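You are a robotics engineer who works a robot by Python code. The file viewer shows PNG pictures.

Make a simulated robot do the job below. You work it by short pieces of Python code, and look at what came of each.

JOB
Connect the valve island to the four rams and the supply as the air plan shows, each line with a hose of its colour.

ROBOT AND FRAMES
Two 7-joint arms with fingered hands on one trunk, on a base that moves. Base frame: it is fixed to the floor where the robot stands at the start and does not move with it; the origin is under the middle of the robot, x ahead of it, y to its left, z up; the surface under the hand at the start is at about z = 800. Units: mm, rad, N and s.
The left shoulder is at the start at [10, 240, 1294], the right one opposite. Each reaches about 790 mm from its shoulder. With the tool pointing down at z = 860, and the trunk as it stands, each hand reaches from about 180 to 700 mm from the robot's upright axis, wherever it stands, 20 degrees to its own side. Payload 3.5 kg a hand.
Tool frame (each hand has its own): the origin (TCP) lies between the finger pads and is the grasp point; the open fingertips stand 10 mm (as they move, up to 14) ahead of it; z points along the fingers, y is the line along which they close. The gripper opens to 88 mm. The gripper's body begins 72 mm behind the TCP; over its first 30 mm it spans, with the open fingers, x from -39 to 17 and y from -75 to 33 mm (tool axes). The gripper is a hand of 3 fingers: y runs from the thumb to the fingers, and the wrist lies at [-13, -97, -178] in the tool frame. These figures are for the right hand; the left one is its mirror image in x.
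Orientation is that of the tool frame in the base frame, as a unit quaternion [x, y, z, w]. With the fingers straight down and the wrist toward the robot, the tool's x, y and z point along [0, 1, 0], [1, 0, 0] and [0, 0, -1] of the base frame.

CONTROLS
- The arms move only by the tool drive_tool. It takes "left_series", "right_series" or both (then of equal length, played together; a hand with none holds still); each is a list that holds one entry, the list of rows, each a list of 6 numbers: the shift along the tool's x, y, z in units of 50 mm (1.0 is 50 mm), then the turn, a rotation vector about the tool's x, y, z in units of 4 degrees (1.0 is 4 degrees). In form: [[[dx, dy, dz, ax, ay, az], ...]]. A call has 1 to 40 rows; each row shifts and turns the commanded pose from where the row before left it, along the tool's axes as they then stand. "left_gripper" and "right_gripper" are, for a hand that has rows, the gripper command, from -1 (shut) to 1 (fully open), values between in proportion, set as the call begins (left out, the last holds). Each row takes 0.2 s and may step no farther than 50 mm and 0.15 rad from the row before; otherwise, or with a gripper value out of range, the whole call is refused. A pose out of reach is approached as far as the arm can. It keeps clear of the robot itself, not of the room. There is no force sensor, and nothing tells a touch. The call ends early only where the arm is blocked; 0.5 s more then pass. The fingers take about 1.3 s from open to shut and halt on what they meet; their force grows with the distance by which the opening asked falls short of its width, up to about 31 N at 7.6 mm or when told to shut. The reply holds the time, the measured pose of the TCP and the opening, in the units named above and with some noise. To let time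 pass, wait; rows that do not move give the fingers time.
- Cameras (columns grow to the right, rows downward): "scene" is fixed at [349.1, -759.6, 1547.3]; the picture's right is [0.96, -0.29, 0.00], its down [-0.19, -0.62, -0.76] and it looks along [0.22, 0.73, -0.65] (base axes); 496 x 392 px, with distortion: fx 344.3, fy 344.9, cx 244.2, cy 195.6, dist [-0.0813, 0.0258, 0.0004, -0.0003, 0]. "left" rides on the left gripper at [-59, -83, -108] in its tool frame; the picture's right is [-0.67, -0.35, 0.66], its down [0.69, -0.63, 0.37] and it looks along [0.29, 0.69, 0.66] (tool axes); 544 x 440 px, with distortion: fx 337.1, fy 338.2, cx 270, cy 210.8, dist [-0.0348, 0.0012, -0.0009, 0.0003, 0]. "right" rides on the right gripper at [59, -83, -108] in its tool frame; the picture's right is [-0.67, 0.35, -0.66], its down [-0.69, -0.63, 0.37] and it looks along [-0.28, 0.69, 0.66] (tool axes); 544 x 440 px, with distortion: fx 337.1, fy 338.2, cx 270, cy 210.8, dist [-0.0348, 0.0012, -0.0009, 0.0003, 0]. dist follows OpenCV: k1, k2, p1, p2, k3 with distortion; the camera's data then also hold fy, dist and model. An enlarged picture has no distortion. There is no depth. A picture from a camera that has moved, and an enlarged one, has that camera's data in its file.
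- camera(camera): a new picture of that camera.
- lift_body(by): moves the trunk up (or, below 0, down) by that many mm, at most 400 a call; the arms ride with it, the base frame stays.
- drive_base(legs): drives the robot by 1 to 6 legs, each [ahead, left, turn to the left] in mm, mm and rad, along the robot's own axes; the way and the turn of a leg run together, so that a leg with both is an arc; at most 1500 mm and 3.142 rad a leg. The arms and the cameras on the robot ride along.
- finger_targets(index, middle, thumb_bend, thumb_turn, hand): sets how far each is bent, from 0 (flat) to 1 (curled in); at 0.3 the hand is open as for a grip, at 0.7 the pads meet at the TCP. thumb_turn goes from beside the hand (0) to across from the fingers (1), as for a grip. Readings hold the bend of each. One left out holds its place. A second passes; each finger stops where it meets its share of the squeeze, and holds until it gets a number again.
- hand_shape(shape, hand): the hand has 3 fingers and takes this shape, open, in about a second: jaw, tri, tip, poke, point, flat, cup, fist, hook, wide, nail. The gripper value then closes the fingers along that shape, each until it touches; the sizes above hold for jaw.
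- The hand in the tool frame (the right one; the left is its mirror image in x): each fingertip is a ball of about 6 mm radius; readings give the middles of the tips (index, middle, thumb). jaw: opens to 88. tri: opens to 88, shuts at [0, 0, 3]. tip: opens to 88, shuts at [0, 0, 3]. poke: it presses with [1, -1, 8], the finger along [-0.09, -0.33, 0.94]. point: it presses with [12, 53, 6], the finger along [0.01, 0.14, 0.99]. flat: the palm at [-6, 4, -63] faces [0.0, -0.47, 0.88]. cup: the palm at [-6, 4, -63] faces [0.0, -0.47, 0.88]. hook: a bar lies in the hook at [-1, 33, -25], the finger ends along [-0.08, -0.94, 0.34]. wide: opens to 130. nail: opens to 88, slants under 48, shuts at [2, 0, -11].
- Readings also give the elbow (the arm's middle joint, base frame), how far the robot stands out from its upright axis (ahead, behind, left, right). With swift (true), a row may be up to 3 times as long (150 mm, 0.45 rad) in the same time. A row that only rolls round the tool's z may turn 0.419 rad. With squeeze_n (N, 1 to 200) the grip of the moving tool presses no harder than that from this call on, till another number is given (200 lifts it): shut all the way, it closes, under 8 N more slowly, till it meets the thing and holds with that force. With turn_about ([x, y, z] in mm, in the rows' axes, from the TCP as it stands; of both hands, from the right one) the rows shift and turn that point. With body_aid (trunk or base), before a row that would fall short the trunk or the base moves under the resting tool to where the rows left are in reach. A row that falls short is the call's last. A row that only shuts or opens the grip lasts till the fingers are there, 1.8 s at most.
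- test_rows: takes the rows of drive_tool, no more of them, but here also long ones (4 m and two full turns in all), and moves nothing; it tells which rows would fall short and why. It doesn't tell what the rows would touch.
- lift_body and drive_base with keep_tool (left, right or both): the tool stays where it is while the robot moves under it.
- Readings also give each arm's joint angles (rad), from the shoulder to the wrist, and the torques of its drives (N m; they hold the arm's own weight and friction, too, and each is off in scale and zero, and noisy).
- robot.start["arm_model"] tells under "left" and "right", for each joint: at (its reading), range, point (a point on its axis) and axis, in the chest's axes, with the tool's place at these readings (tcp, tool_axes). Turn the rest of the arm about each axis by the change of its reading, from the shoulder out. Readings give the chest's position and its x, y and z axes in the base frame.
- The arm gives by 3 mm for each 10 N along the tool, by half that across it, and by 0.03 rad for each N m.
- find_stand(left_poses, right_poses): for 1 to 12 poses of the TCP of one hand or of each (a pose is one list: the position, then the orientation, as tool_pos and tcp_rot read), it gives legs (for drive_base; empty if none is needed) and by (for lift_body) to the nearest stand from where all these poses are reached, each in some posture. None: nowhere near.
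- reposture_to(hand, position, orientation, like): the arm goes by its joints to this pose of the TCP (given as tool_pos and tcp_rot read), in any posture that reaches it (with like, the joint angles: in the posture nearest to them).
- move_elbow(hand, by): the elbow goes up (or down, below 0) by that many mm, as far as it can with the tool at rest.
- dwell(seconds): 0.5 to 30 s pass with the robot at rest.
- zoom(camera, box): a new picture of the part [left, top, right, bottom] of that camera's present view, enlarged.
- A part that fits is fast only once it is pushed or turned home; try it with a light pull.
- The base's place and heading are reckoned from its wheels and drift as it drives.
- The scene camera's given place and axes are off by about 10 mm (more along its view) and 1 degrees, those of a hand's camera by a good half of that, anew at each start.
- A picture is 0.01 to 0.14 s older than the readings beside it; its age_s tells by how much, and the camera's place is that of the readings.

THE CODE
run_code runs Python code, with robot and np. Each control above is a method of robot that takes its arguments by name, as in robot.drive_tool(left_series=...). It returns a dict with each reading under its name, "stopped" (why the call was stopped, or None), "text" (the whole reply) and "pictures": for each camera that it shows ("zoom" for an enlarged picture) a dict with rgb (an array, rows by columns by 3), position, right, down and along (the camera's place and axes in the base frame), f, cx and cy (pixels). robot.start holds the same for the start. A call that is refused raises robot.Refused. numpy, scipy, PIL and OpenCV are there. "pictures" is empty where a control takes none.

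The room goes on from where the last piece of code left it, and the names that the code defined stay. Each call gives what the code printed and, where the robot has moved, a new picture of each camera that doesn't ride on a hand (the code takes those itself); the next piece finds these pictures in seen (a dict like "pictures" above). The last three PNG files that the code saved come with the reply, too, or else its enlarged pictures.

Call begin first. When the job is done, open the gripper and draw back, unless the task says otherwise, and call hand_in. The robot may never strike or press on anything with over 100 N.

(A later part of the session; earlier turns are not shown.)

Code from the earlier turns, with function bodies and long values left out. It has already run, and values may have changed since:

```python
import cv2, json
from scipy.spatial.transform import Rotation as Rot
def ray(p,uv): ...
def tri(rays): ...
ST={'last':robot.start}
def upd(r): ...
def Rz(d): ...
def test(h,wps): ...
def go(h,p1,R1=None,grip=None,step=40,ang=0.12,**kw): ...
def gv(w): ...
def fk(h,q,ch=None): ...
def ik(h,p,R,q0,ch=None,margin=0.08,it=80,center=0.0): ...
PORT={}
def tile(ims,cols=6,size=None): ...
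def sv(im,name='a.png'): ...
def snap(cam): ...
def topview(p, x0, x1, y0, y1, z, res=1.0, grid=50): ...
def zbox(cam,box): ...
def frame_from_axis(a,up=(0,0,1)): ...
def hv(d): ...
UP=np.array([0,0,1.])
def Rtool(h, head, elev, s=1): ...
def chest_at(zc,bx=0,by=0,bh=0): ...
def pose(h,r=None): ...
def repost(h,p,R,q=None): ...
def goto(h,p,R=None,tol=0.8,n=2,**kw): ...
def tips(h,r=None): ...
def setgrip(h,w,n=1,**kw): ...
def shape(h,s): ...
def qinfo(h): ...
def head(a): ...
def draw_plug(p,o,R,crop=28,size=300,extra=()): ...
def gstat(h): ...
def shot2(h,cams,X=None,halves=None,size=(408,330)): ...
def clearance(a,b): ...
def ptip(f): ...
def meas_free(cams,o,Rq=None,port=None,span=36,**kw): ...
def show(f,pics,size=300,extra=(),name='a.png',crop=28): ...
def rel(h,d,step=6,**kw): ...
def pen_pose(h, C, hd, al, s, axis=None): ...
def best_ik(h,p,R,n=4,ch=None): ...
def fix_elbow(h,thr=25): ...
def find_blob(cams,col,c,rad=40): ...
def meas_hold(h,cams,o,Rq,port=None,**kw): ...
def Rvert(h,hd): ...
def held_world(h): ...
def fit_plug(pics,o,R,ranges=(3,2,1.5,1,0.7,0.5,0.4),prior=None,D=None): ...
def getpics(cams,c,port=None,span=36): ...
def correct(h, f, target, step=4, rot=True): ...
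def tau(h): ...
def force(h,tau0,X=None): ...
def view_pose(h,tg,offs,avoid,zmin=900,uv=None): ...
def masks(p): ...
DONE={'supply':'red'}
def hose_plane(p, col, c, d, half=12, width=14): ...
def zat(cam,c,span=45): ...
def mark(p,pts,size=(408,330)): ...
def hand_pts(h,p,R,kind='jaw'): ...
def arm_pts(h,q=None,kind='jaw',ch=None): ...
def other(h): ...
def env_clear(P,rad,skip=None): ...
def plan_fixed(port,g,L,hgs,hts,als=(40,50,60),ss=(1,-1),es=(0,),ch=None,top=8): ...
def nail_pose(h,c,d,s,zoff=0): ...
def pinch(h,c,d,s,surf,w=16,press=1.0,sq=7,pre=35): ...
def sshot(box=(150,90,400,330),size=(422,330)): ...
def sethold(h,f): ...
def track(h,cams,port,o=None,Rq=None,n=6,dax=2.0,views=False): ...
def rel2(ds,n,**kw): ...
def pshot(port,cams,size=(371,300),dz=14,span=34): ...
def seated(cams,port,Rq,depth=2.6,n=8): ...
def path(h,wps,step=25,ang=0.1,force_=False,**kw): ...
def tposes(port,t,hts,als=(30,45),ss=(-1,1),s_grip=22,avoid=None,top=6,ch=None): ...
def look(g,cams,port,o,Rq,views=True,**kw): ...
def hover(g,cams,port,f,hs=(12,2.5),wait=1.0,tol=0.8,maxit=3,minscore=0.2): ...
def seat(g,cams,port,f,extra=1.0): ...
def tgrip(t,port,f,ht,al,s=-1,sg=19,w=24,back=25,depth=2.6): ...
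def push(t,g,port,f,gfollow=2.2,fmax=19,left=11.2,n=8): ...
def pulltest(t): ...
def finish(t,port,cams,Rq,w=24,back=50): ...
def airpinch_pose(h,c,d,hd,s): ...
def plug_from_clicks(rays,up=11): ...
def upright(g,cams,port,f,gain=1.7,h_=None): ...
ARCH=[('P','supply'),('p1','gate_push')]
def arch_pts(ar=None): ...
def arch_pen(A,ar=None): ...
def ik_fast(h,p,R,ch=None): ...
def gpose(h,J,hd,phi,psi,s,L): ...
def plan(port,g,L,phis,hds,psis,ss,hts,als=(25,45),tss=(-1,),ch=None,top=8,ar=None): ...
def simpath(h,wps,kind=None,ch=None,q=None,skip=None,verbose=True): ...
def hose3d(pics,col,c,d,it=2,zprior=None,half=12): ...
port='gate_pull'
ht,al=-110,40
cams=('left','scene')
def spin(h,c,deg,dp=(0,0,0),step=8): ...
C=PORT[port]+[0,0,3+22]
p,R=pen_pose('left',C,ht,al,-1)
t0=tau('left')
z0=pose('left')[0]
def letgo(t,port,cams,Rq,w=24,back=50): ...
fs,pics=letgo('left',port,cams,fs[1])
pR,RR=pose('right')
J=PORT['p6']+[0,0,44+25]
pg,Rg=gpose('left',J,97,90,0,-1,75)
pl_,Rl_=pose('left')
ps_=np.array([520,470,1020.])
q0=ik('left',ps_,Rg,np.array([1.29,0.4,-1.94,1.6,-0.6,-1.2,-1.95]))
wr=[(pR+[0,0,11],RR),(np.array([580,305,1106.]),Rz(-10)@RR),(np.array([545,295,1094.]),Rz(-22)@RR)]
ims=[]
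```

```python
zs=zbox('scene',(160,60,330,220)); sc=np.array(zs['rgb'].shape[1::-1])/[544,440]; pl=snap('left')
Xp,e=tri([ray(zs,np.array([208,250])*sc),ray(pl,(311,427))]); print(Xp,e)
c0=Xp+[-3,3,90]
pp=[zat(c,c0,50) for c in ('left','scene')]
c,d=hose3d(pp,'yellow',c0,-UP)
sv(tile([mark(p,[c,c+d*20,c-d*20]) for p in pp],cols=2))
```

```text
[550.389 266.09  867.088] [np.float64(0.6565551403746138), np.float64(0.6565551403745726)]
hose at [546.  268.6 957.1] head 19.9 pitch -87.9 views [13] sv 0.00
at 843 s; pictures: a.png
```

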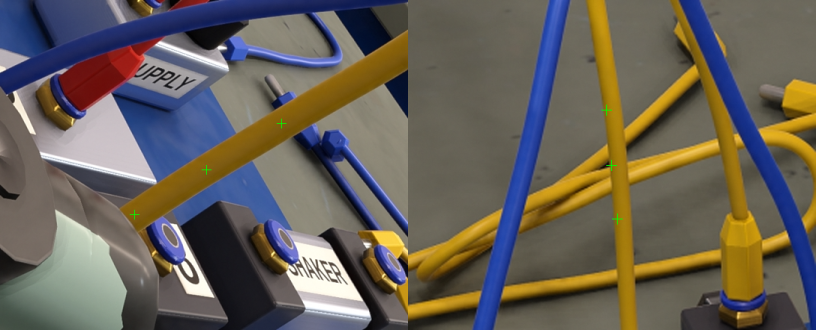

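```python
def hose_clicks(pics,lines,z=None,size=(408,330),near=None):
    N=[];b=[]
    for p,(a,e) in zip(pics,lines):
        sc=np.array(p['rgb'].shape[1::-1])/size; o,d1=ray(p,np.array(a)*sc); _,d2=ray(p,np.array(e)*sc); n=np.cross(d1,d2); n/=np.linalg.norm(n); N.append(n); b.append(n@o)
    d=np.linalg.svd(np.array(N))[2][-1]; d*=-np.sign(d[2])
    A=N+[UP if near is None else d]; bb=b+[z if near is None else d@near]
    c=np.linalg.lstsq(np.array(A),np.array(bb),rcond=None)[0]; print('hose',c.round(1),d.round(2),'sv %.2f'%np.linalg.svd(np.array(N))[1][1]); return c,d
c,d=hose_clicks(pp,[((134,213),(281,121)),((207,110),(216,218))],z=960)
pg,Rg=airpinch_pose('left',c,d,-88,-1); print(pg,Rg.round(2))
setgrip('left',22,n=3)
w=[(pg-Rg[:,2]*120+[-15,0,5],Rg),(pg-Rg[:,2]*45+[-5,0,0],Rg)]; simpath('left',w+[(pg,Rg)])
path('left',w,step=15); upd(robot.dwell(seconds=0.6))
pp=[zat(cm,c,50) for cm in ('left','scene')]
c2,d2=hose3d(pp,'yellow',c,d)
sv(tile([mark(p,[c,c+d*20,c-d*20]) for p in pp]+[cv2.resize(snap('left')['rgb'],(408,330))],cols=3))
```

```text
hose [547.8 264.2 960. ] [ 0.03  0.02 -1.  ] sv 0.37
[548.14  256.444 957.661] [[ 0.03  1.    0.04]
 [ 0.02  0.03 -1.  ]
 [-1.    0.03 -0.02]]
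left [env,arch,arm,sign,|q6|] [[89, 162, 103, 240, 131], [53, 86, 72, 224, 122], [51, 41, 68, 218, 118]] q [ 1.17  0.67 -2.07  1.51 -1.08 -1.18 -1.6 ] elbow [ 383.  584. 1180.]
hose at [546.6 263.4 960. ] head 32.6 pitch -87.0 views [13] sv 0.00
at 851 s; pictures: scene, a.png
```

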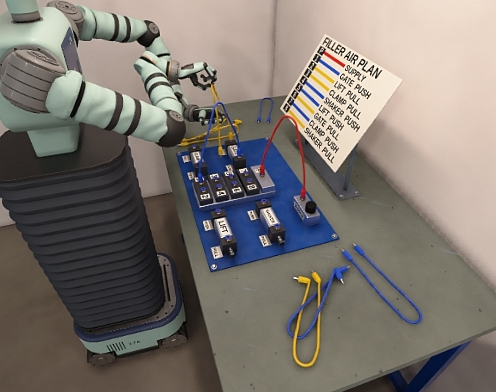

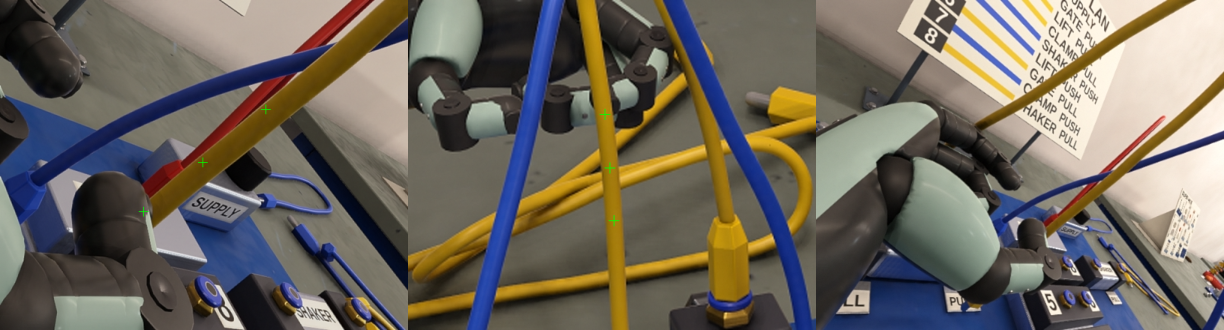

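```python
c=np.array([547.3,262.4,960.]); pg,Rg=airpinch_pose('left',c,d2*0.5+d*0.5,-88,-1)
goto('left',pg-Rg[:,2]*20,Rg,step=10,n=1); goto('left',pg,Rg,step=6,tol=0.7)
print((tips('left')-c).round(1).tolist())
setgrip('left',0,n=2,squeeze_n=7); print(gstat('left'))
ims=[]; shot2('left',('left','scene')); sv(tile(ims,cols=2))
```

```text
[[15.5, 3.5, -2.1], [-4.6, 31.9, -9.8], [-19.4, 3.7, -3.6]]
w 0.0 tips [[-4.1, 3.8, -9.5], [6.9, -3.1, -41.0], [-2.0, -8.8, -10.2]] gap -2.8
at 857 s; pictures: scene, a.png
```

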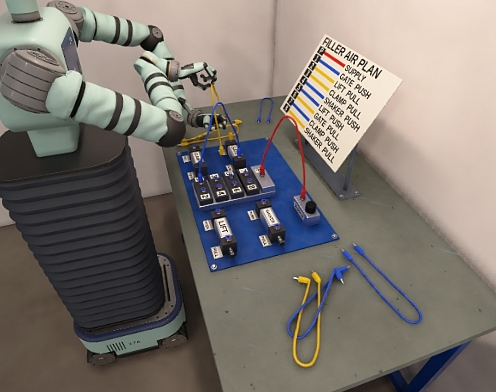

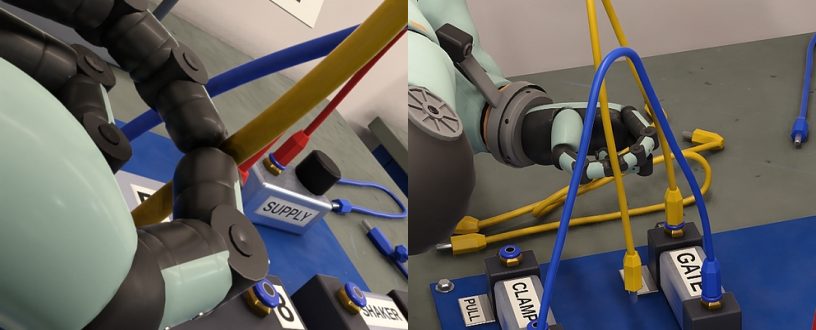

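```python
setgrip('right',28,n=3); p,R=pose('right'); go('right',p-R[:,2]*70,step=12); print(qinfo('right'),pose('right')[0])
port='p6'; ht,al=115,45
pT,RT=pen_pose('right',PORT[port]+[0,0,33],ht,al,-1); preT=pT-hv(ht)*75+[0,0,28]; print(preT,RT.round(2),best_ik('right',preT,RT))
p,R=pose('right'); rv=Rot.from_matrix(R.T@RT).as_rotvec(); print(np.degrees(np.linalg.norm(rv)))
Rm=lambda a:R@Rot.from_rotvec(rv*a).as_matrix()
wr=[(np.array([480,250,1200.]),R),(np.array([480,50,1210.]),Rm(0.4)),(np.array([540,-60,1120.]),Rm(0.85)),(preT+[0,-30,80],RT),(preT,RT)]
simpath('right',wr); print(test('right',wr).split('\n')[0])
ims=[]; sshot((160,60,330,220),(467,440)); sv(tile(ims,cols=1))
```

```text
right q [ 0.95 -0.06 -1.06  1.91  0.63 -2.83  2.36] margin 0.03 elbow [350.3, 66.3, 1095.4] [ 499.774  303.267 1146.7  ]
[586.031  15.17  924.753] [[-0.3   0.91 -0.3 ]
 [ 0.64  0.42  0.64]
 [ 0.71  0.   -0.71]] (np.float64(0.09865253760861926), array([ 0.448,  0.492, -0.05 ,  1.24 ,  1.854, -1.53 ,  0.213]), array([ 267.849, -142.002, 1043.822]))
75.8922965921288
right [env,arch,arm,sign,|q6|] [[156, 105, 112, 383, 284], [156, 112, 172, 371, -1], [163, 124, 212, 288, -1], [147, 71, 257, 190, 282], [72, 72, 222, 169, 237]] q [ 0.79 -0.13  1.11  1.26  1.2  -2.37  0.17] elbow [ 329.   28. 1058.]
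right hand would fall short: row 2, 3, 4, 5, 6, 7 (row 2: joint 4 at its end (1 is at the shoulder); short by 9.0 mm and 0.017 rad; another posture of the arm reaches the last pose; with body_aid the robot looks for a place from which the rows are in reach)
at 861 s; pictures: scene, a.png
```

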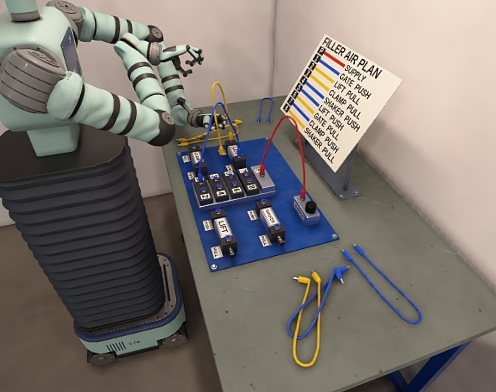

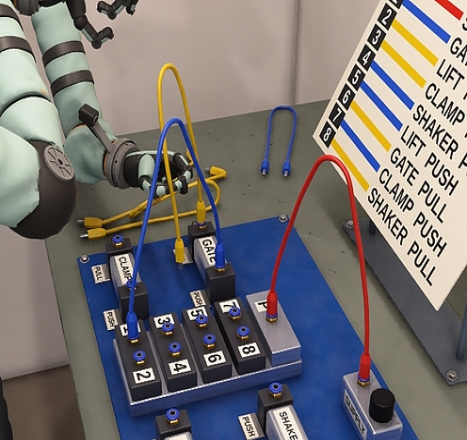

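```python
wr=[(np.array([515,290,1190.]),Rm(0.35)),(np.array([540,200,1210.]),Rm(0.8)),(np.array([545,40,1190.]),RT),(np.array([565,-30,1100.]),RT),(preT+[0,-25,70],RT),(preT,RT)]
simpath('right',wr); print(test('right',wr).split('\n')[0])
```

```text
right [env,arch,arm,sign,|q6|] [[175, 103, 119, 364, 248], [222, 106, 176, 327, 188], [223, 104, 251, 304, 184], [231, 97, 295, 248, 191], [137, 70, 250, 185, 187], [72, 73, 222, 169, 176]] q [ 0.46  0.32  0.2   1.24  1.72 -1.76  0.26] elbow [ 272. -101. 1028.]
every row is in reach
at 861 s; pictures: scene
```

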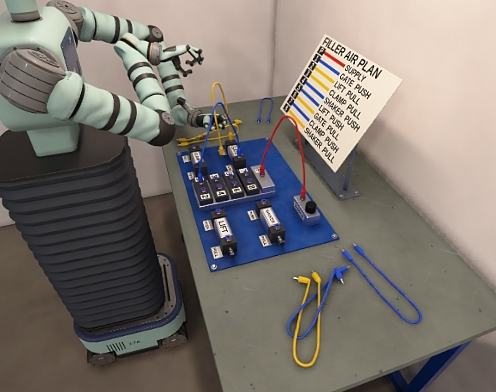

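```python
path('right',wr,step=30); shape('right','jaw'); setgrip('right',24,n=2); print(qinfo('right'))
pl_,Rl_=pose('left'); Rg=Rz(3)@Rl_
wl=[(np.array([538,245,995.]),Rl_),(np.array([528,180,1000.]),Rg),(np.array([540,120,1000.]),Rg),(np.array([555,77,1000.]),Rg)]
simpath('left',wl); path('left',wl[:3],step=10); upd(robot.dwell(seconds=1))
ims=[]; sshot((160,60,330,220),(467,440)); ims.append(snap('right')['rgb']); ims.append(snap('left')['rgb']); sv(tile(ims,cols=3,size=(500,420)))
```

```text
right q [ 0.45  0.37  0.13  1.25  1.76 -1.69  0.25] margin 0.77 elbow [268.4, -116.0, 1028.3]
left [env,arch,arm,sign,|q6|] [[66, 38, 236, 225, 111], [82, 5, 182, 240, 111], [84, 9, 126, 235, 109], [79, 7, 88, 220, 104]] q [ 1.22  0.31 -1.85  1.42 -0.69 -1.04 -2.06] elbow [ 404.  471. 1162.]
at 876 s; pictures: scene, a.png
```

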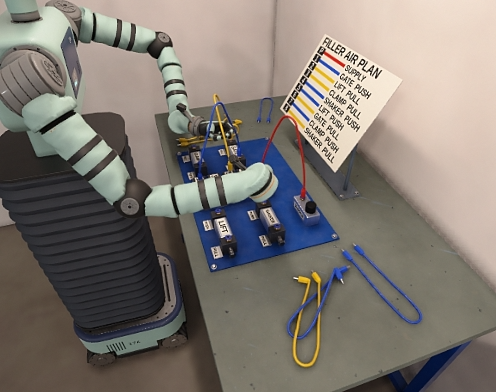

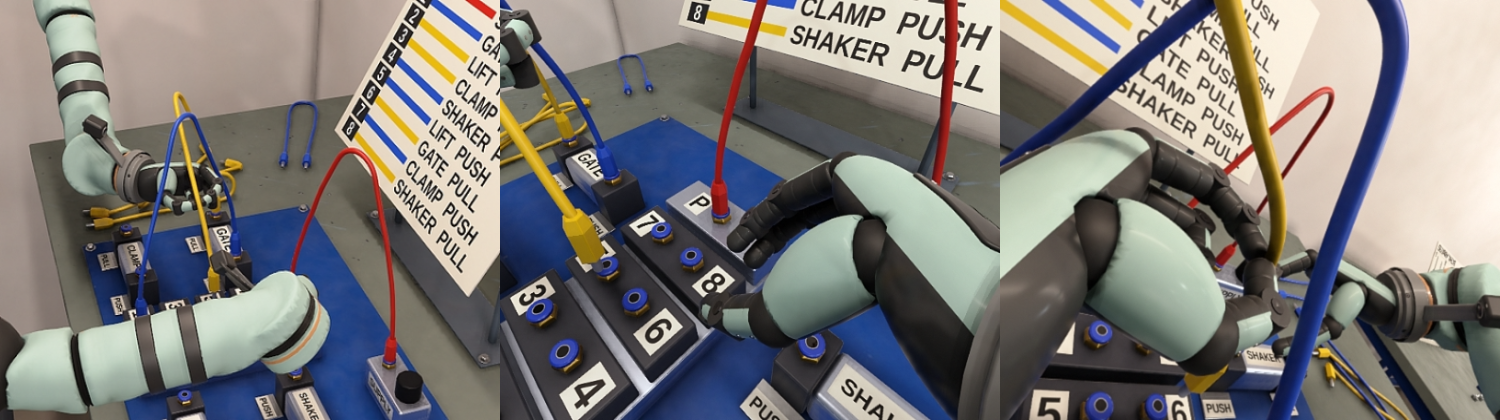

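```python
path('left',[(np.array([551,95,1000.]),Rg)],step=8)
upd(robot.move_elbow(hand='right',by=170.)); print(qinfo('right'))
ims=[]; sshot((190,120,290,220),(440,440)); ims.append(snap('right')['rgb']); ims.append(snap('left')['rgb']); sv(tile(ims,cols=3,size=(544,440)))
```

```text
right q [ 0.88  1.04 -1.3   1.28  2.85 -0.73 -0.43] margin 0.01 elbow [314.3, -230.6, 1185.1]
at 879 s; pictures: scene, a.png
```

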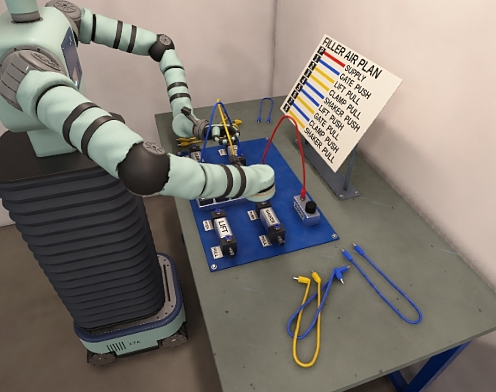

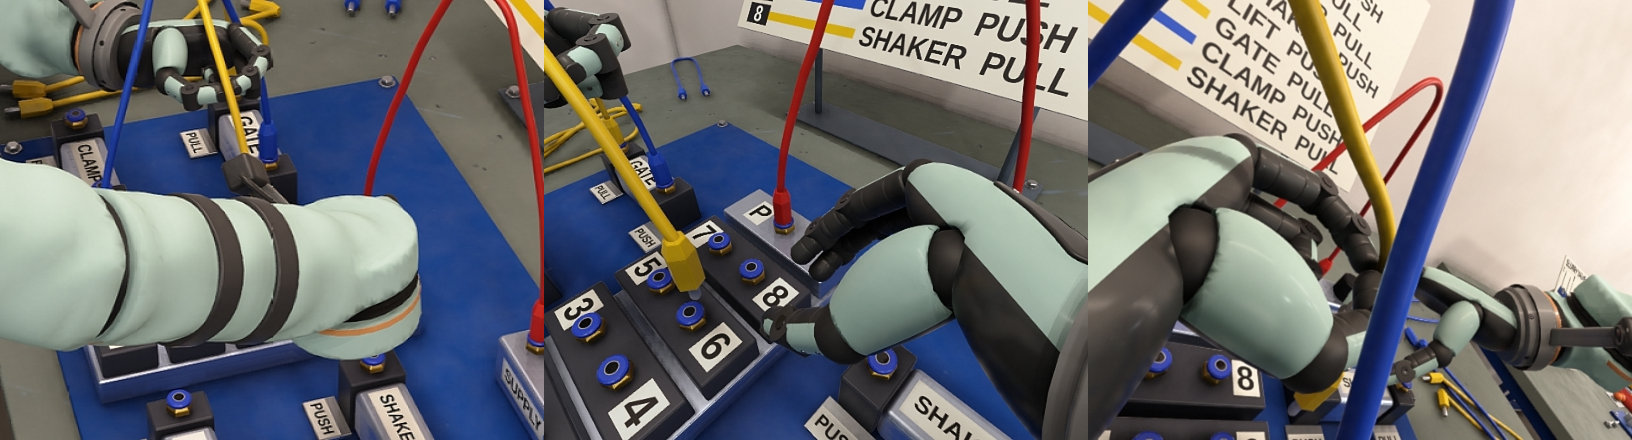

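```python
pr=snap('right'); pl=snap('left')
X,e=tri([ray(pr,(695-544,297)),ray(pl,(1293-1088,411))]); print(X,e,X-PORT['p6'])
upd(robot.move_elbow(hand='right',by=-120.)); print(qinfo('right'))
cams=('right','left')
f,pics=meas_free(cams,X+[0,0,13],port='p6',dp=3); show(f,pics)
```

```text
[556.238  61.577 897.202] [np.float64(0.9892909671406791), np.float64(0.9892909671405136)] [  2.501 -22.848  36.278]
right q [ 0.47  0.65 -0.28  1.25  2.   -1.32  0.15] margin 0.87 elbow [265.2, -178.0, 1066.2]
right aligned [-0.4  0.8  0.6]; 
 shoulder [556.2  63.7 911. ] tilt [-0.5  0.2] score [0.39 0.34] shift 0.8 tip-port [  2.4 -20.7  36.2]
at 881 s; pictures: scene, a.png
```

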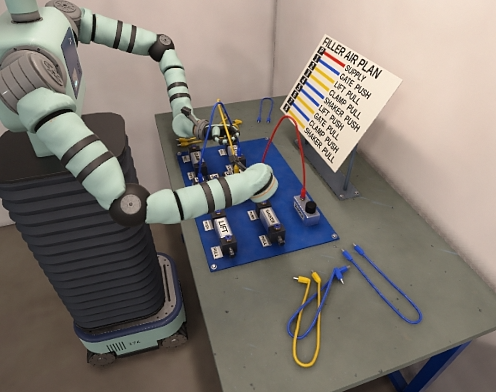

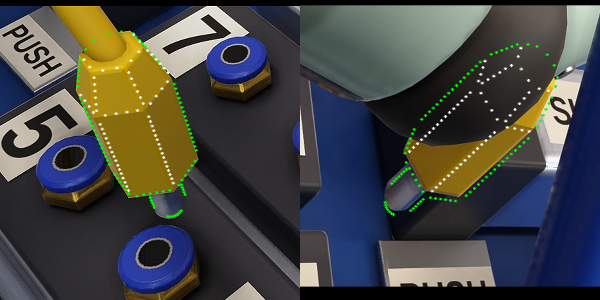

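```python
port='p6'
rel('left',[-2,19,-12],step=5); upd(robot.dwell(seconds=1))
f,pics=meas_free(cams,f[0]+[-2,19,-12],f[1],port=port,dp=3)
f,pics,ok=hover('left',cams,port,f); print(ok); show(f,pics)
```

```text
right aligned [-0.4  0.8  0.6]; 
 shoulder [552.8  85.1 897.2] tilt [-0.2  0.2] score [0.44 0.32] shift 0.0 tip-port [-1.   0.7 22.5]
right aligned [-0.4  0.8  0.6]; left aligned [-0.3  0.5 -0.6]; tip-port [ 1.2  1.5 11.4] tilt [-0.1 -0.1] score [0.38 0.28] shift 0.0
tip-port [0.3 1.5 2.3] tilt [-0.1 -0.2] score [0.44 0.25] shift 0.9
tip-port [-0.7 -0.4  1.7] tilt [-0.  -0.4] score [0.45 0.26] shift 0.2
tip-port [0.4 0.5 2.2] tilt [-0.  -0.4] score [0.46 0.25] shift 1.2
True
at 891 s; pictures: scene, a.png
```

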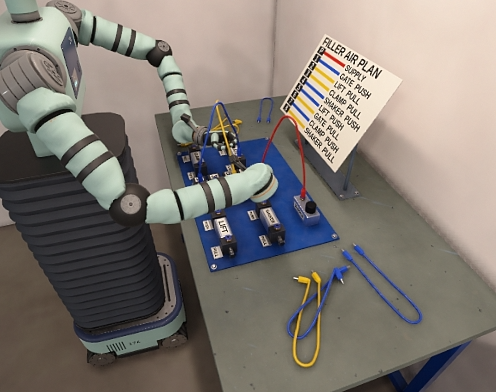

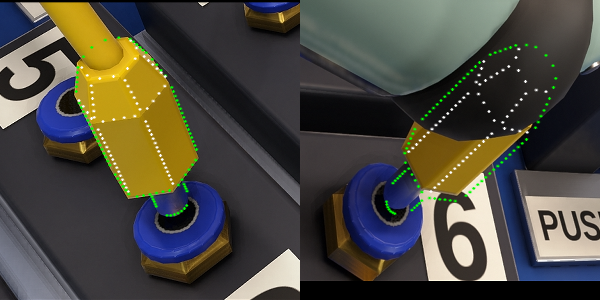

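```python
f,pics=seat('left',cams,port,f); show(f,pics)
p,R=pen_pose('right',PORT[port]+[0,0,33],ht,al,-1); simpath('right',[(p,R),(p-[0,0,16],R)],skip=port); print(pose('left')[0])
```

```text
tip-port [-0.   0.1 -2. ] tilt [-0.4  3.1] score [0.53 0.21] shift 0.2
right [env,arch,arm,sign,|q6|] [[31, 44, 42, 179, 116], [16, 44, 47, 200, 115]] q [ 0.38  0.54 -0.37  1.37  1.8  -1.15  0.18] elbow [ 248. -153. 1033.]
[548.931 111.83  963.8  ]
at 893 s; pictures: scene, a.png
```

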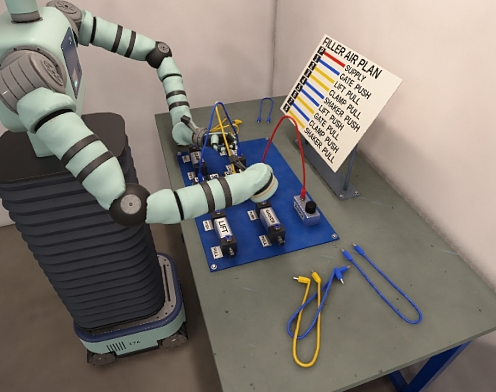

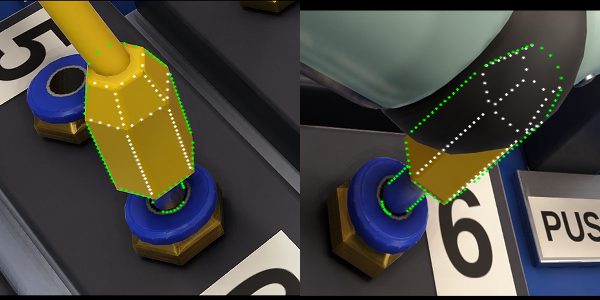

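```python
rel('left',[0,0,-1])
tgrip('right',port,f,ht,al,s=-1,sg=22)
f,pics=seated(cams,port,f[1]); show(f,pics)
```

```text
tips [[14.7, 9.1, 1.9], [18.2, 1.1, -8.2], [-18.3, -9.6, -1.2]]
w 11.8 tips [[5.0, 8.4, 1.2], [-9.3, 11.2, 2.8], [0.9, -8.6, 1.0]] gap 6.4
tip-port [-2.9  2.4  4.1] tilt [-6.4  6.5] score [0.03 0.2 ]
at 899 s; pictures: scene, a.png
```

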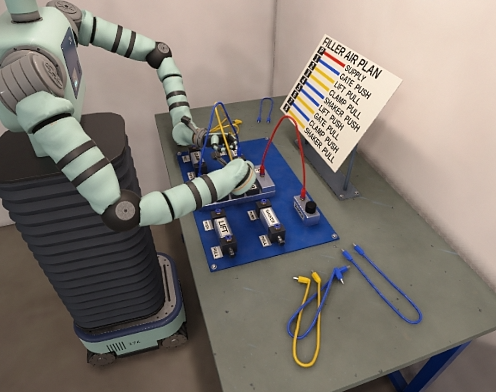

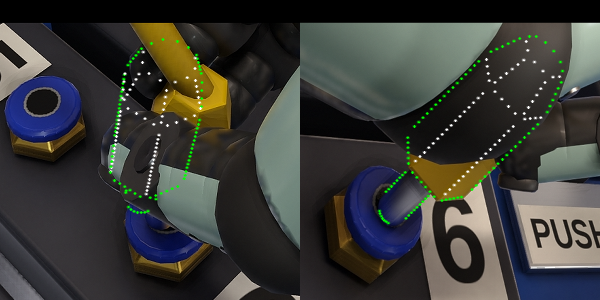

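```python
Rv=frame_from_axis((0,0,-1),f[1][:,1]); o=PORT[port]+[0,0,11.2]
sv(tile([draw_plug(p,o,Rv,crop=30,size=500) for p in pics],cols=2))
print((tips('right')-PORT[port]).round(1))
```

```text
[[ 6.5  3.4 37.2]
 [12.9 -3.5 26. ]
 [-7.6 -6.5 34.4]]
at 899 s; pictures: a.png
```

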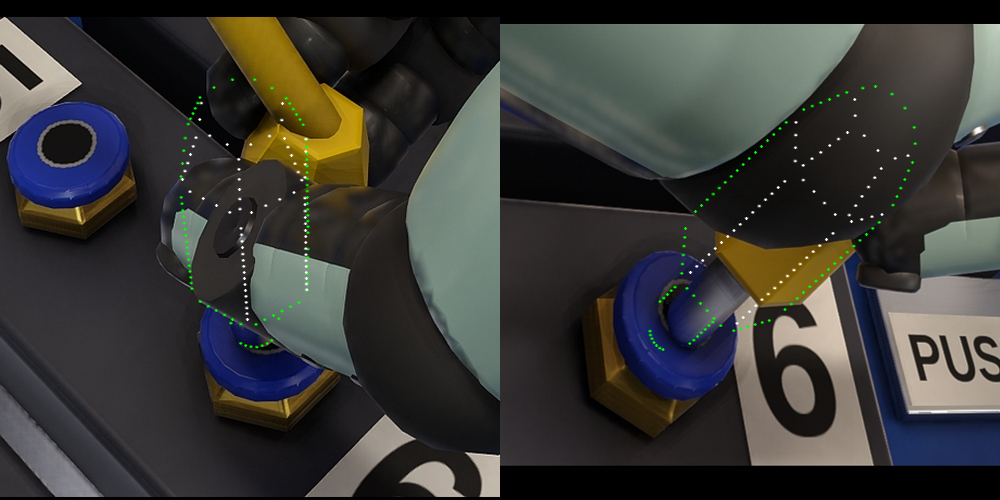

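```python
setgrip('right',24,n=3); p,R=pose('right'); go('right',p-hv(ht)*40+[0,0,10],step=10)
f,pics=meas_free(cams,PORT[port]+[0,0,12],Rv,port=port,dp=3); show(f,pics,size=400)
```

```text
shoulder [554.3  81.6 873.6] tilt [-1.7  6.1] score [0.56 0.25] shift 0.3 tip-port [ 0.2 -1.4 -1. ]
at 903 s; pictures: scene, a.png
```

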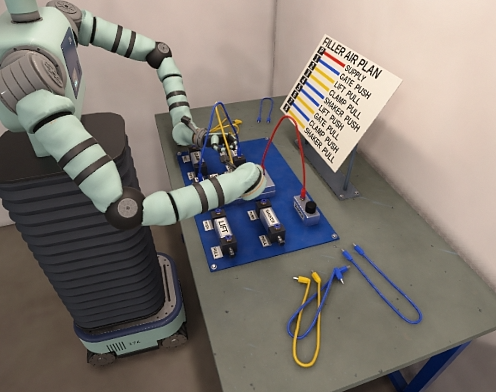

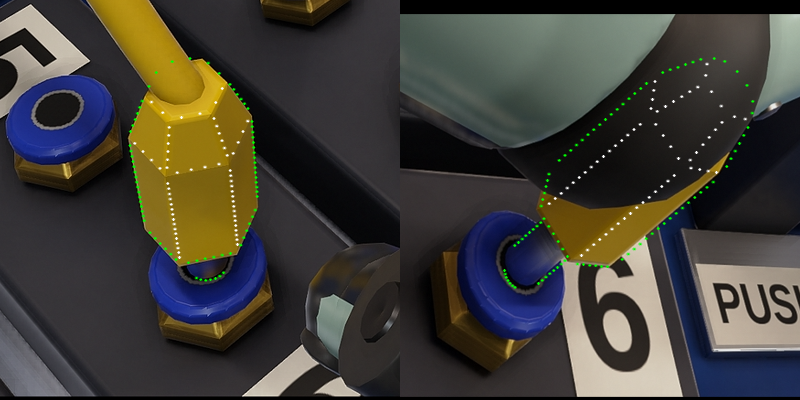

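```python
rel('left',[-1,4.5,1],step=2); rel('left',[0,0,-2],step=1); upd(robot.dwell(seconds=0.5))
f,pics=look('left',cams,port,PORT[port]+[0,0,11.5],Rv); show(f,pics,size=400)
```

```text
tip-port [ 0.3 -0.6 -2.6] tilt [-0.4  4.2] score [0.5  0.25] shift 0.3
at 905 s; pictures: scene, a.png
```

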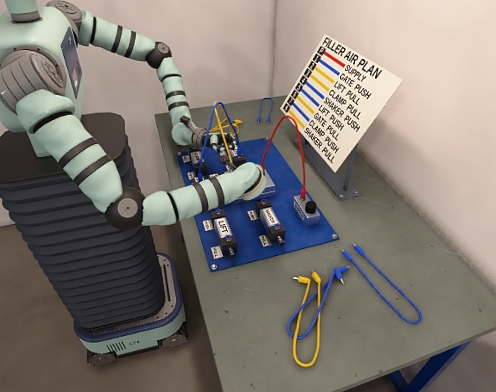

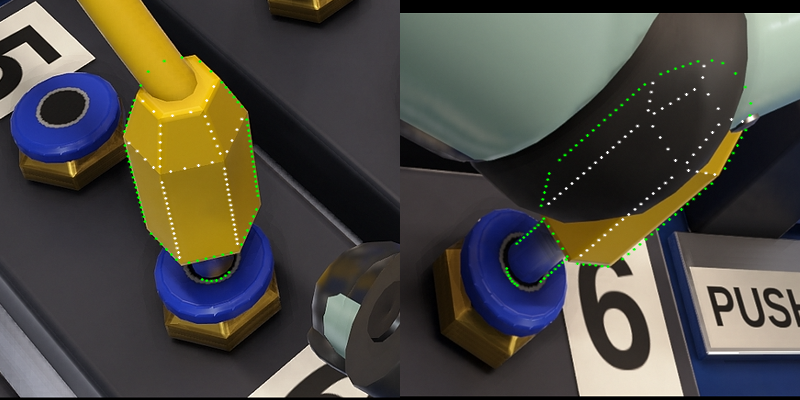

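```python
def tgrip2(t,port,f,ht,al,s=-1,sg=17,w=24,back=25,depth=2.6,off=-0.5,sq=20):
    C=PORT[port]+[0,0,13.8-depth+sg]
    if f is not None: Cn=f[0]-sg*f[1][:,2]; C[:2]=0.25*C[:2]+0.75*Cn[:2]
    C=C+hv(ht)*off
    p,R=pen_pose(t,C,ht,al,s)
    path(t,[(p-hv(ht)*back+[0,0,4],R)],step=15,grip=gv(w)); goto(t,p-hv(ht)*back*0.6+[0,0,2],R,step=8,n=1); goto(t,p,R,step=6,tol=0.7); print('tips',(tips(t)-C).round(1).tolist())
    setgrip(t,6,n=3,squeeze_n=6); setgrip(t,6,n=2,squeeze_n=sq); print(gstat(t))
def overlay(port,cams,Rv,depth=2.6,size=400,crop=30,name='a.png'):
    o=PORT[port]+[0,0,13.8-depth]; pics=getpics(cams,o+[0,0,4]); sv(tile([draw_plug(p,o,Rv,crop=crop,size=size) for p in pics],cols=len(pics)),name); return pics
rel('left',[0,2.5,-0.5],step=2); upd(robot.dwell(seconds=0.5))
f,pics=look('left',cams,port,f[0],f[1])
tgrip2('right',port,f,ht,al)
pics=overlay(port,cams,Rv)
```

```text
tip-port [ 0.9 -0.3 -3. ] tilt [-0.3  1.4] score [0.47 0.26] shift 0.3
tips [[14.6, 10.9, 3.5], [18.9, 1.8, -5.5], [-16.5, -7.8, 0.9]]
w 8.5 tips [[4.3, 7.7, 2.9], [-8.2, 10.5, 2.4], [1.1, -9.6, 1.8]] gap 6.7
at 912 s; pictures: scene, a.png
```

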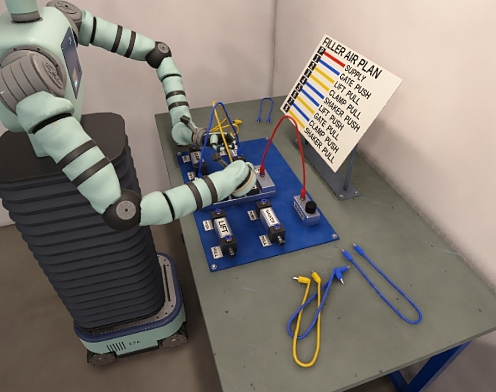

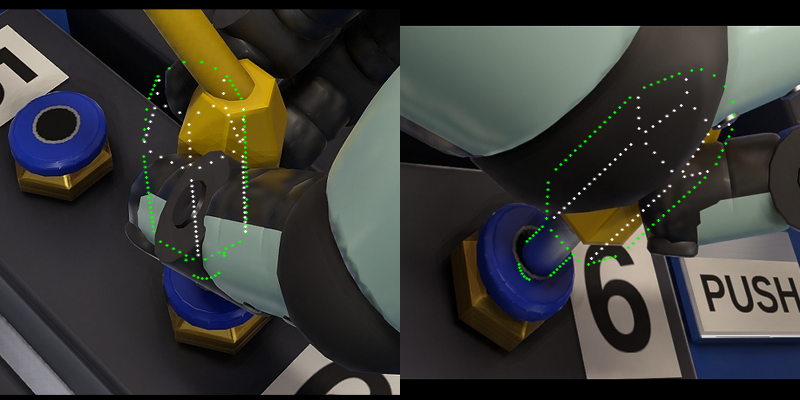

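```python
t0=tau('right')
rel('right',hv(125)*2.5+[0,0,-2],step=1.5); rel('right',hv(125)*1.5+[0,0,-1.5],step=1.5); print(force('right',t0).round(1))
pics=overlay(port,cams,Rv)
```

```text
[ 1.4 -1.7  3.2]
at 914 s; pictures: scene, a.png
```

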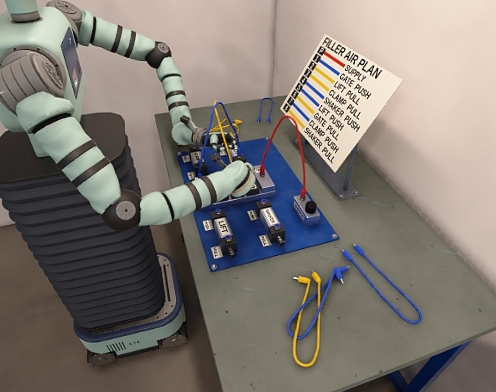

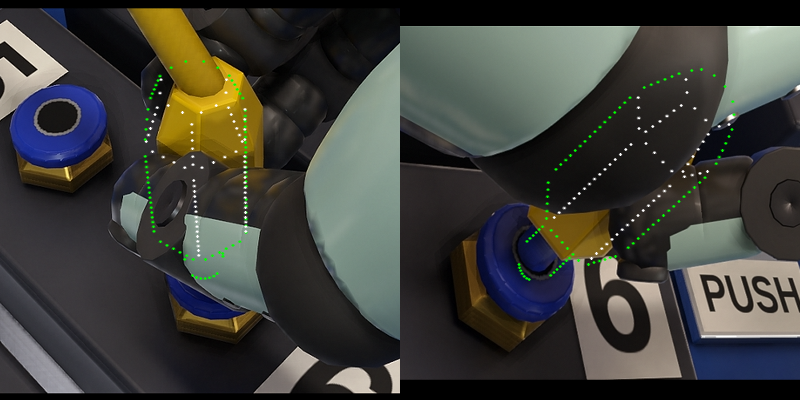

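```python
rel('right',hv(125)*1.0,step=1.5)
push('right','left',port,None,left=9,fmax=16)
pics=overlay(port,cams,Rv,depth=13.8)
```

```text
-3.2 mm 3.1 N; -5.1 mm 7.1 N; -9.4 mm 9.3 N; -12.6 mm 8.1 N; -14.4 mm 13.6 N; -16.2 mm 18.7 N; w 9.8 tips [[5.8, 6.7, 2.6], [-8.2, 9.6, 1.8], [3.9, -8.7, 0.2]] gap 4.9
at 921 s; pictures: scene, a.png
```

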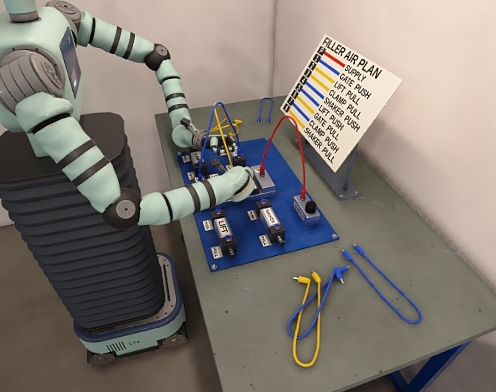

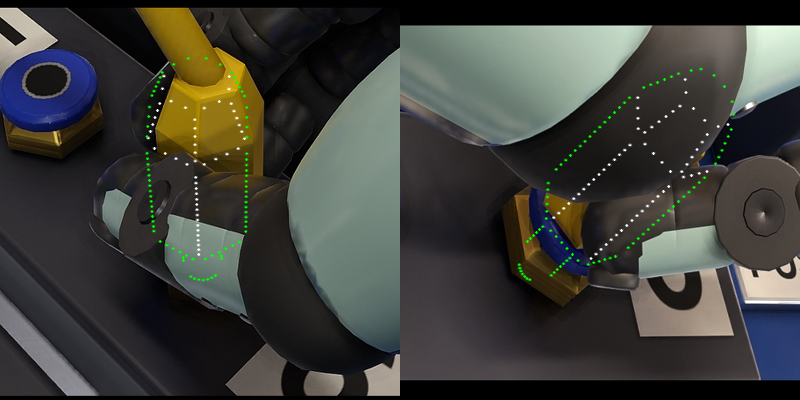

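```python
fs,pics=letgo('right',port,cams,Rv); show(fs,pics,size=400)
```

```text
tip-port [  0.9  -1.1 -13.9] tilt [-1.1 -2.1] score [0.5  0.19]
at 925 s; pictures: scene, a.png
```

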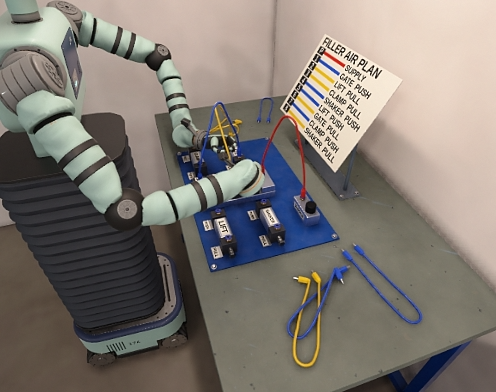

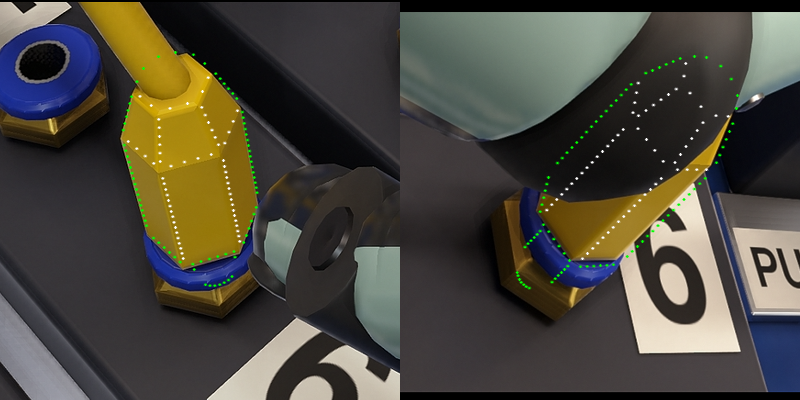

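```python
DONE['p6']='yellow'; ARCH.append(('p6','gate_pull'))
setgrip('left',28,n=3); p,R=pose('left'); print(p)
path('left',[(p-R[:,2]*35+[-4,0,2],R)],step=8)
ims=[]; ims.append(snap('left')['rgb'])
path('left',[(np.array([528,200,965.]),R),(np.array([522,260,975.]),R)],step=10,grip=gv(10))
pr_,Rr_=pose('right'); path('right',[(pr_-hv(ht)*50+[0,0,60],Rr_)],step=15)
ims.append(snap('left')['rgb']); sshot((160,60,330,220),(467,440)); sv(tile(ims,cols=3,size=(520,430)))
```

```text
[546.836 117.332 952.1  ]
at 932 s; pictures: scene, a.png
```

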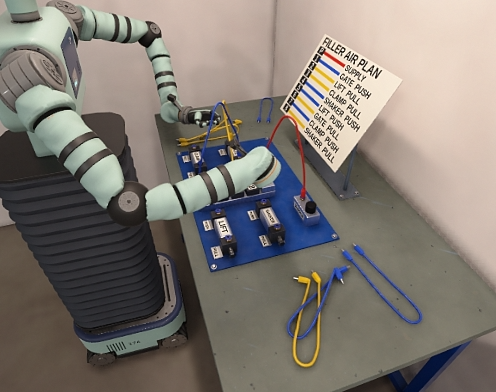

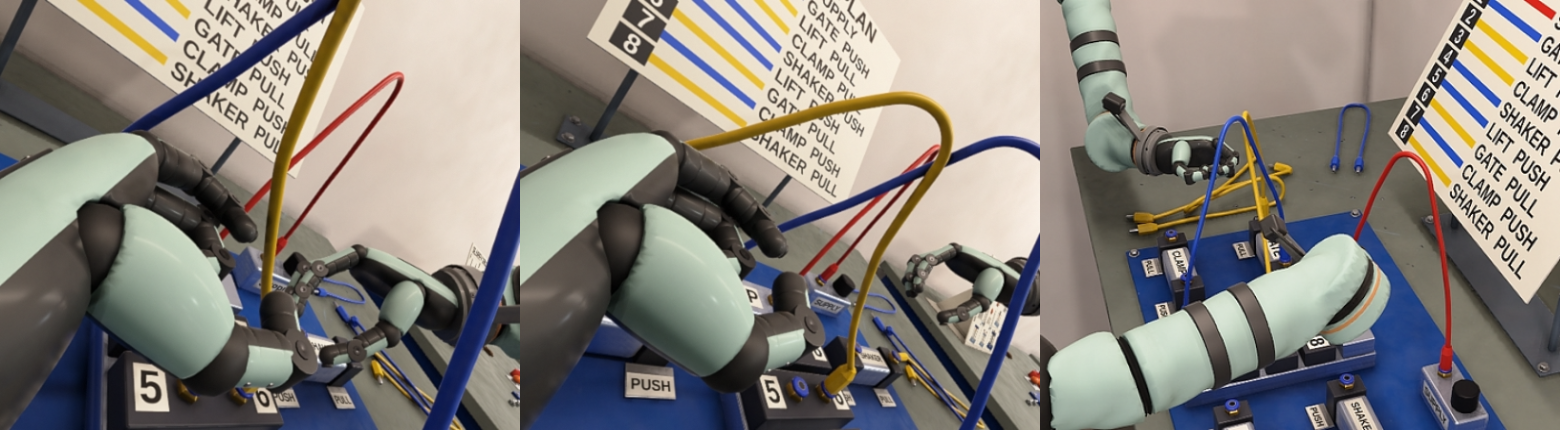

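```python
p,R=pose('left'); wl=[(np.array([515,400,990.]),R),(np.array([500,500,1080.]),R)]; simpath('left',wl); path('left',wl,step=25)
Rl0=Rtool('left',-50,90,1); print(Rl0.round(2))
pv=np.array([600,640,1200.]); Rv0=np.array([[0.769,0.64,0],[0.64,-0.769,0],[0,0,-1.]]); Rv0=Rot.from_matrix(Rv0).as_matrix()
b=best_ik('left',pv,Rv0); print(b)
repost('left',pv,Rv0,b[1]); print(qinfo('left'))
pr_,Rr_=pose('right'); wr=[(np.array([570,-40,1130.]),Rr_),(np.array([520,-20,1260.]),Rr_)]; simpath('right',wr); path('right',wr,step=30)
pl=snap('left'); sv(tile([pl['rgb'],topview(pl,380,920,340,780,806,res=1.0)],cols=2,size=(544,540)))
```

```text
left [env,arch,arm,sign,|q6|] [[80, 30, 278, 249, 121], [145, 135, 411, 276, 127]] q [ 1.37  1.46 -2.29  1.84 -1.55 -1.27 -1.16] elbow [ 260.  728. 1318.]
[[-0.64  0.77  0.  ]
 [ 0.77  0.64 -0.  ]
 [-0.    0.   -1.  ]]
(np.float64(0.19898007301178722), array([ 0.895,  1.133, -0.142,  1.264,  2.257, -2.039, -0.005]), array([ 298.387,  704.967, 1236.172]))
left q [ 0.9   1.17 -0.19  1.28  2.28 -1.99 -0.02] margin 0.59 elbow [289.0, 710.4, 1243.2]
right [env,arch,arm,sign,|q6|] [[132, 69, 509, 189, 138], [281, 124, 525, 278, 153]] q [ 0.71  1.27 -0.14  1.78  2.49 -1.55  0.9 ] elbow [ 261. -282. 1234.]
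at 943 s; pictures: scene, a.png
```

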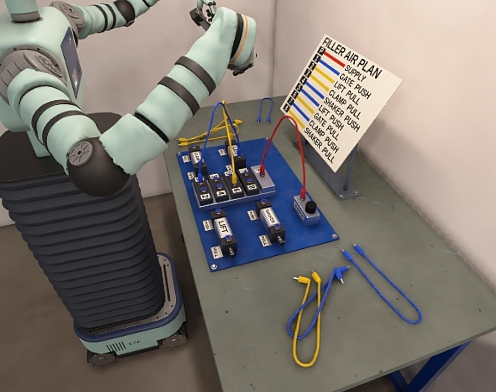

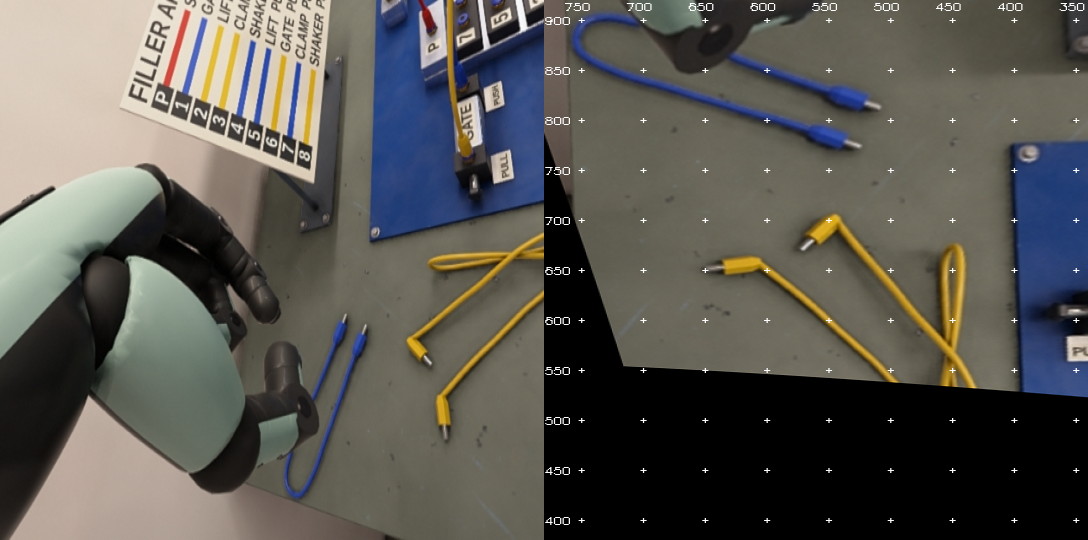

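```python
for zc in (1180,1130,1080):
    ch=chest_at(zc,90,470); print(zc)
    for c,hd in (((812,632,806),70),((560,665,815),30)):
        for s in (1,-1):
            p,R=nail_pose('left',c,hv(hd),s)
            if R[0,1]<0: continue
            b=best_ik('left',p,R,ch=ch); print(' L',c,s,None if b is None else (round(b[0],2),b[1].round(2)))
    for c,hd in (((650,690,806),110),((630,680,806),120),((600,680,806),130),((600,700,806),110)):
        p,R=nail_pose('right',c,hv(hd),1); b=best_ik('right',p,R,ch=ch); print(' R',c,hd,None if b is None else (round(b[0],2),b[1].round(2),b[2].round(),np.round(arch_pen(arm_pts('right',b[1],'nail',ch)))))
print(ST['last']['stands out'])
```

```text
1180
 L (812, 632, 806) -1 None
 L (560, 665, 815) -1 (np.float64(0.1), array([ 0.47,  0.72, -0.43,  1.69,  1.51, -1.34, -0.18]))
 R (650, 690, 806) 110 None
 R (630, 680, 806) 120 None
 R (600, 680, 806) 130 (np.float64(1.03), array([ 1.22, -0.24, -1.01,  0.62,  0.83, -0.93,  0.71]), array([ 373.,  379., 1044.]), array([  0., 176.]))
 R (600, 700, 806) 110 None
1130
 L (812, 632, 806) -1 (np.float64(0.32), array([ 1.24,  0.37, -0.56,  0.56,  1.14, -0.99,  0.15]))
 L (560, 665, 815) -1 (np.float64(0.13), array([ 0.52,  0.81, -0.37,  1.87,  1.58, -1.44, -0.01]))
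 R (650, 690, 806) 110 None
 R (630, 680, 806) 120 (np.float64(0.81), array([ 1.34, -0.19, -0.96,  0.75,  0.8 , -1.17,  1.01]), array([ 402.,  376., 1007.]), array([  0., 145.]))
 R (600, 680, 806) 130 (np.float64(0.63), array([ 1.25, -0.13, -0.96,  0.96,  0.84, -1.22,  0.89]), array([403., 351., 985.]), array([  0., 136.]))
 R (600, 700, 806) 110 (np.float64(0.97), array([ 1.35, -0.27, -1.03,  0.76,  0.75, -1.32,  1.36]), array([ 390.,  396., 1009.]), array([  0., 164.]))
1080
 L (812, 632, 806) -1 (np.float64(0.13), array([ 1.23,  0.51, -0.56,  0.93,  1.17, -1.22,  0.41]))
 L (560, 665, 815) -1 (np.float64(0.23), array([ 0.65,  1.04, -0.44,  2.02,  1.69, -1.35,  0.13]))
 R (650, 690, 806) 110 (np.float64(0.81), array([ 1.5 , -0.21, -0.91,  0.76,  0.83, -1.38,  1.27]), array([424., 392., 982.]), array([  0., 129.]))
 R (630, 680, 806) 120 (np.float64(0.58), array([ 1.39, -0.12, -0.9 ,  1.  ,  0.86, -1.43,  1.14]), array([430., 360., 956.]), array([  0., 111.]))
 R (600, 680, 806) 130 (np.float64(0.51), array([ 1.31, -0.08, -0.89,  1.16,  0.9 , -1.46,  1.  ]), array([427., 343., 936.]), array([  0., 111.]))
 R (600, 700, 806) 110 (np.float64(0.73), array([ 1.41, -0.19, -0.97,  1.  ,  0.83, -1.58,  1.47]), array([419., 382., 960.]), array([  0., 128.]))
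[552.0, 255.0, 563.0, 581.0]
at 943 s; pictures: none, as the robot has not moved
```

```python
r=upd(robot.drive_base(legs=[[2,246,0]])); print(r['stopped'],r['robot x, y, heading'])
shape('right','nail')
pr_,Rr_=pose('right'); Rp=Rtool('right',105,90,1)
wr=[(np.array([480,400,1230.]),Rr_@Rot.from_rotvec(Rot.from_matrix(Rr_.T@Rp).as_rotvec()*0.6).as_matrix()),(np.array([470,470,1090.]),Rp)]
simpath('right',wr); print(test('right',wr).split('\n')[0])
pl_,Rl_=pose('left'); pL,RL=nail_pose('left',(812,632,806),hv(70),-1)
wl=[(np.array([700,740,1050.]),RL)]; simpath('left',wl); print(test('left',wl).split('\n')[0])
```

```text
None [87.5, 463.5, 0.013]
right [env,arch,arm,sign,|q6|] [[357, 161, 371, 360, 144], [263, 125, 265, 358, 169]] q [ 1.4   0.63 -1.24  2.18  1.48 -1.95  2.17] elbow [ 423.  149. 1259.]
every row is in reach
left [env,arch,arm,sign,|q6|] [[254, 420, 475, 362, 146]] q [ 0.88  0.75 -0.42  1.32  1.38 -1.46  0.45] elbow [ 346.  865. 1157.]
every row is in reach
at 946 s; pictures: scene
```

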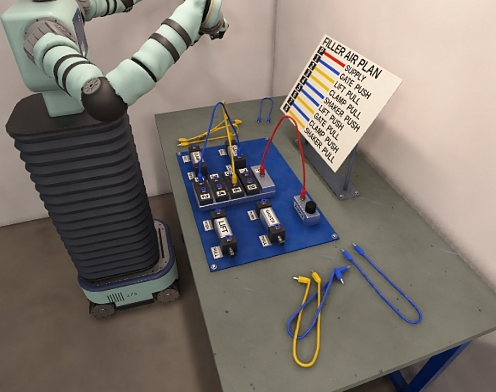

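```python
path('left',wl,step=30)
for tg in ([470,470,1090.],[520,540,1050.],[500,560,1020.]):
    q=np.array([1.4,0.63,-1.24,2.18,1.48,-1.95,2.17]); out=[]
    for zc in (1272,1200,1140,1080):
        ch=chest_at(zc,87.5,463.5); q,ok=ik('right',np.array(tg),Rp,q,ch); A=arm_pts('right',q,'nail',ch)
        out.append((zc,ok,fk('right',q,ch)[2][3].round().tolist(),round(arch_pen(A)[1]),round(clearance(A,arm_pts('left')))))
    print(tg,out,q.round(2))
```

```text
[470, 470, 1090.0] [(1272, True, [419.0, 148.0, 1258.0], 126, 220), (1200, True, [436.0, 152.0, 1241.0], 102, 220), (1140, True, [449.0, 156.0, 1230.0], 86, 220), (1080, True, [454.0, 160.0, 1216.0], 71, 220)] [ 2.07  0.78 -0.99  2.15  2.21 -2.15  2.31]
[520, 540, 1050.0] [(1272, True, [423.0, 215.0, 1221.0], 98, 142), (1200, True, [446.0, 218.0, 1190.0], 64, 142), (1140, True, [467.0, 223.0, 1172.0], 41, 142), (1080, True, [481.0, 229.0, 1159.0], 27, 142)] [ 1.94  0.51 -1.01  1.89  1.96 -2.19  2.23]
[500, 560, 1020.0] [(1272, True, [419.0, 235.0, 1204.0], 96, 140), (1200, True, [443.0, 239.0, 1170.0], 61, 140), (1140, True, [467.0, 245.0, 1150.0], 41, 140), (1080, True, [484.0, 252.0, 1138.0], 31, 140)] [ 1.9   0.42 -1.04  1.92  1.92 -2.24  2.34]
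at 949 s; pictures: scene
```

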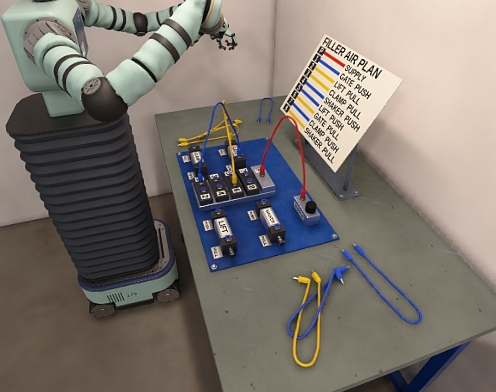

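```python
path('right',wr,step=30)
r=upd(robot.lift_body(by=-175.,keep_tool='both')); print(r['stopped'],r['chest position']); print(qinfo('right'),qinfo('left'))
pl=snap('left'); pr=snap('right')
sv(tile([pl['rgb'],pr['rgb']],cols=2,size=(544,440)))
```

```text
None [123.7, 462.8, 1092.9]
right q [ 2.06  0.8  -1.01  2.2   2.19 -2.12  2.33] margin 0.32 elbow [454.5, 158.8, 1228.2] left q [ 1.27  1.04 -0.35  1.57  1.82 -1.92  0.85] margin 0.94 elbow [402.5, 898.3, 1065.7]
at 955 s; pictures: scene, a.png
```

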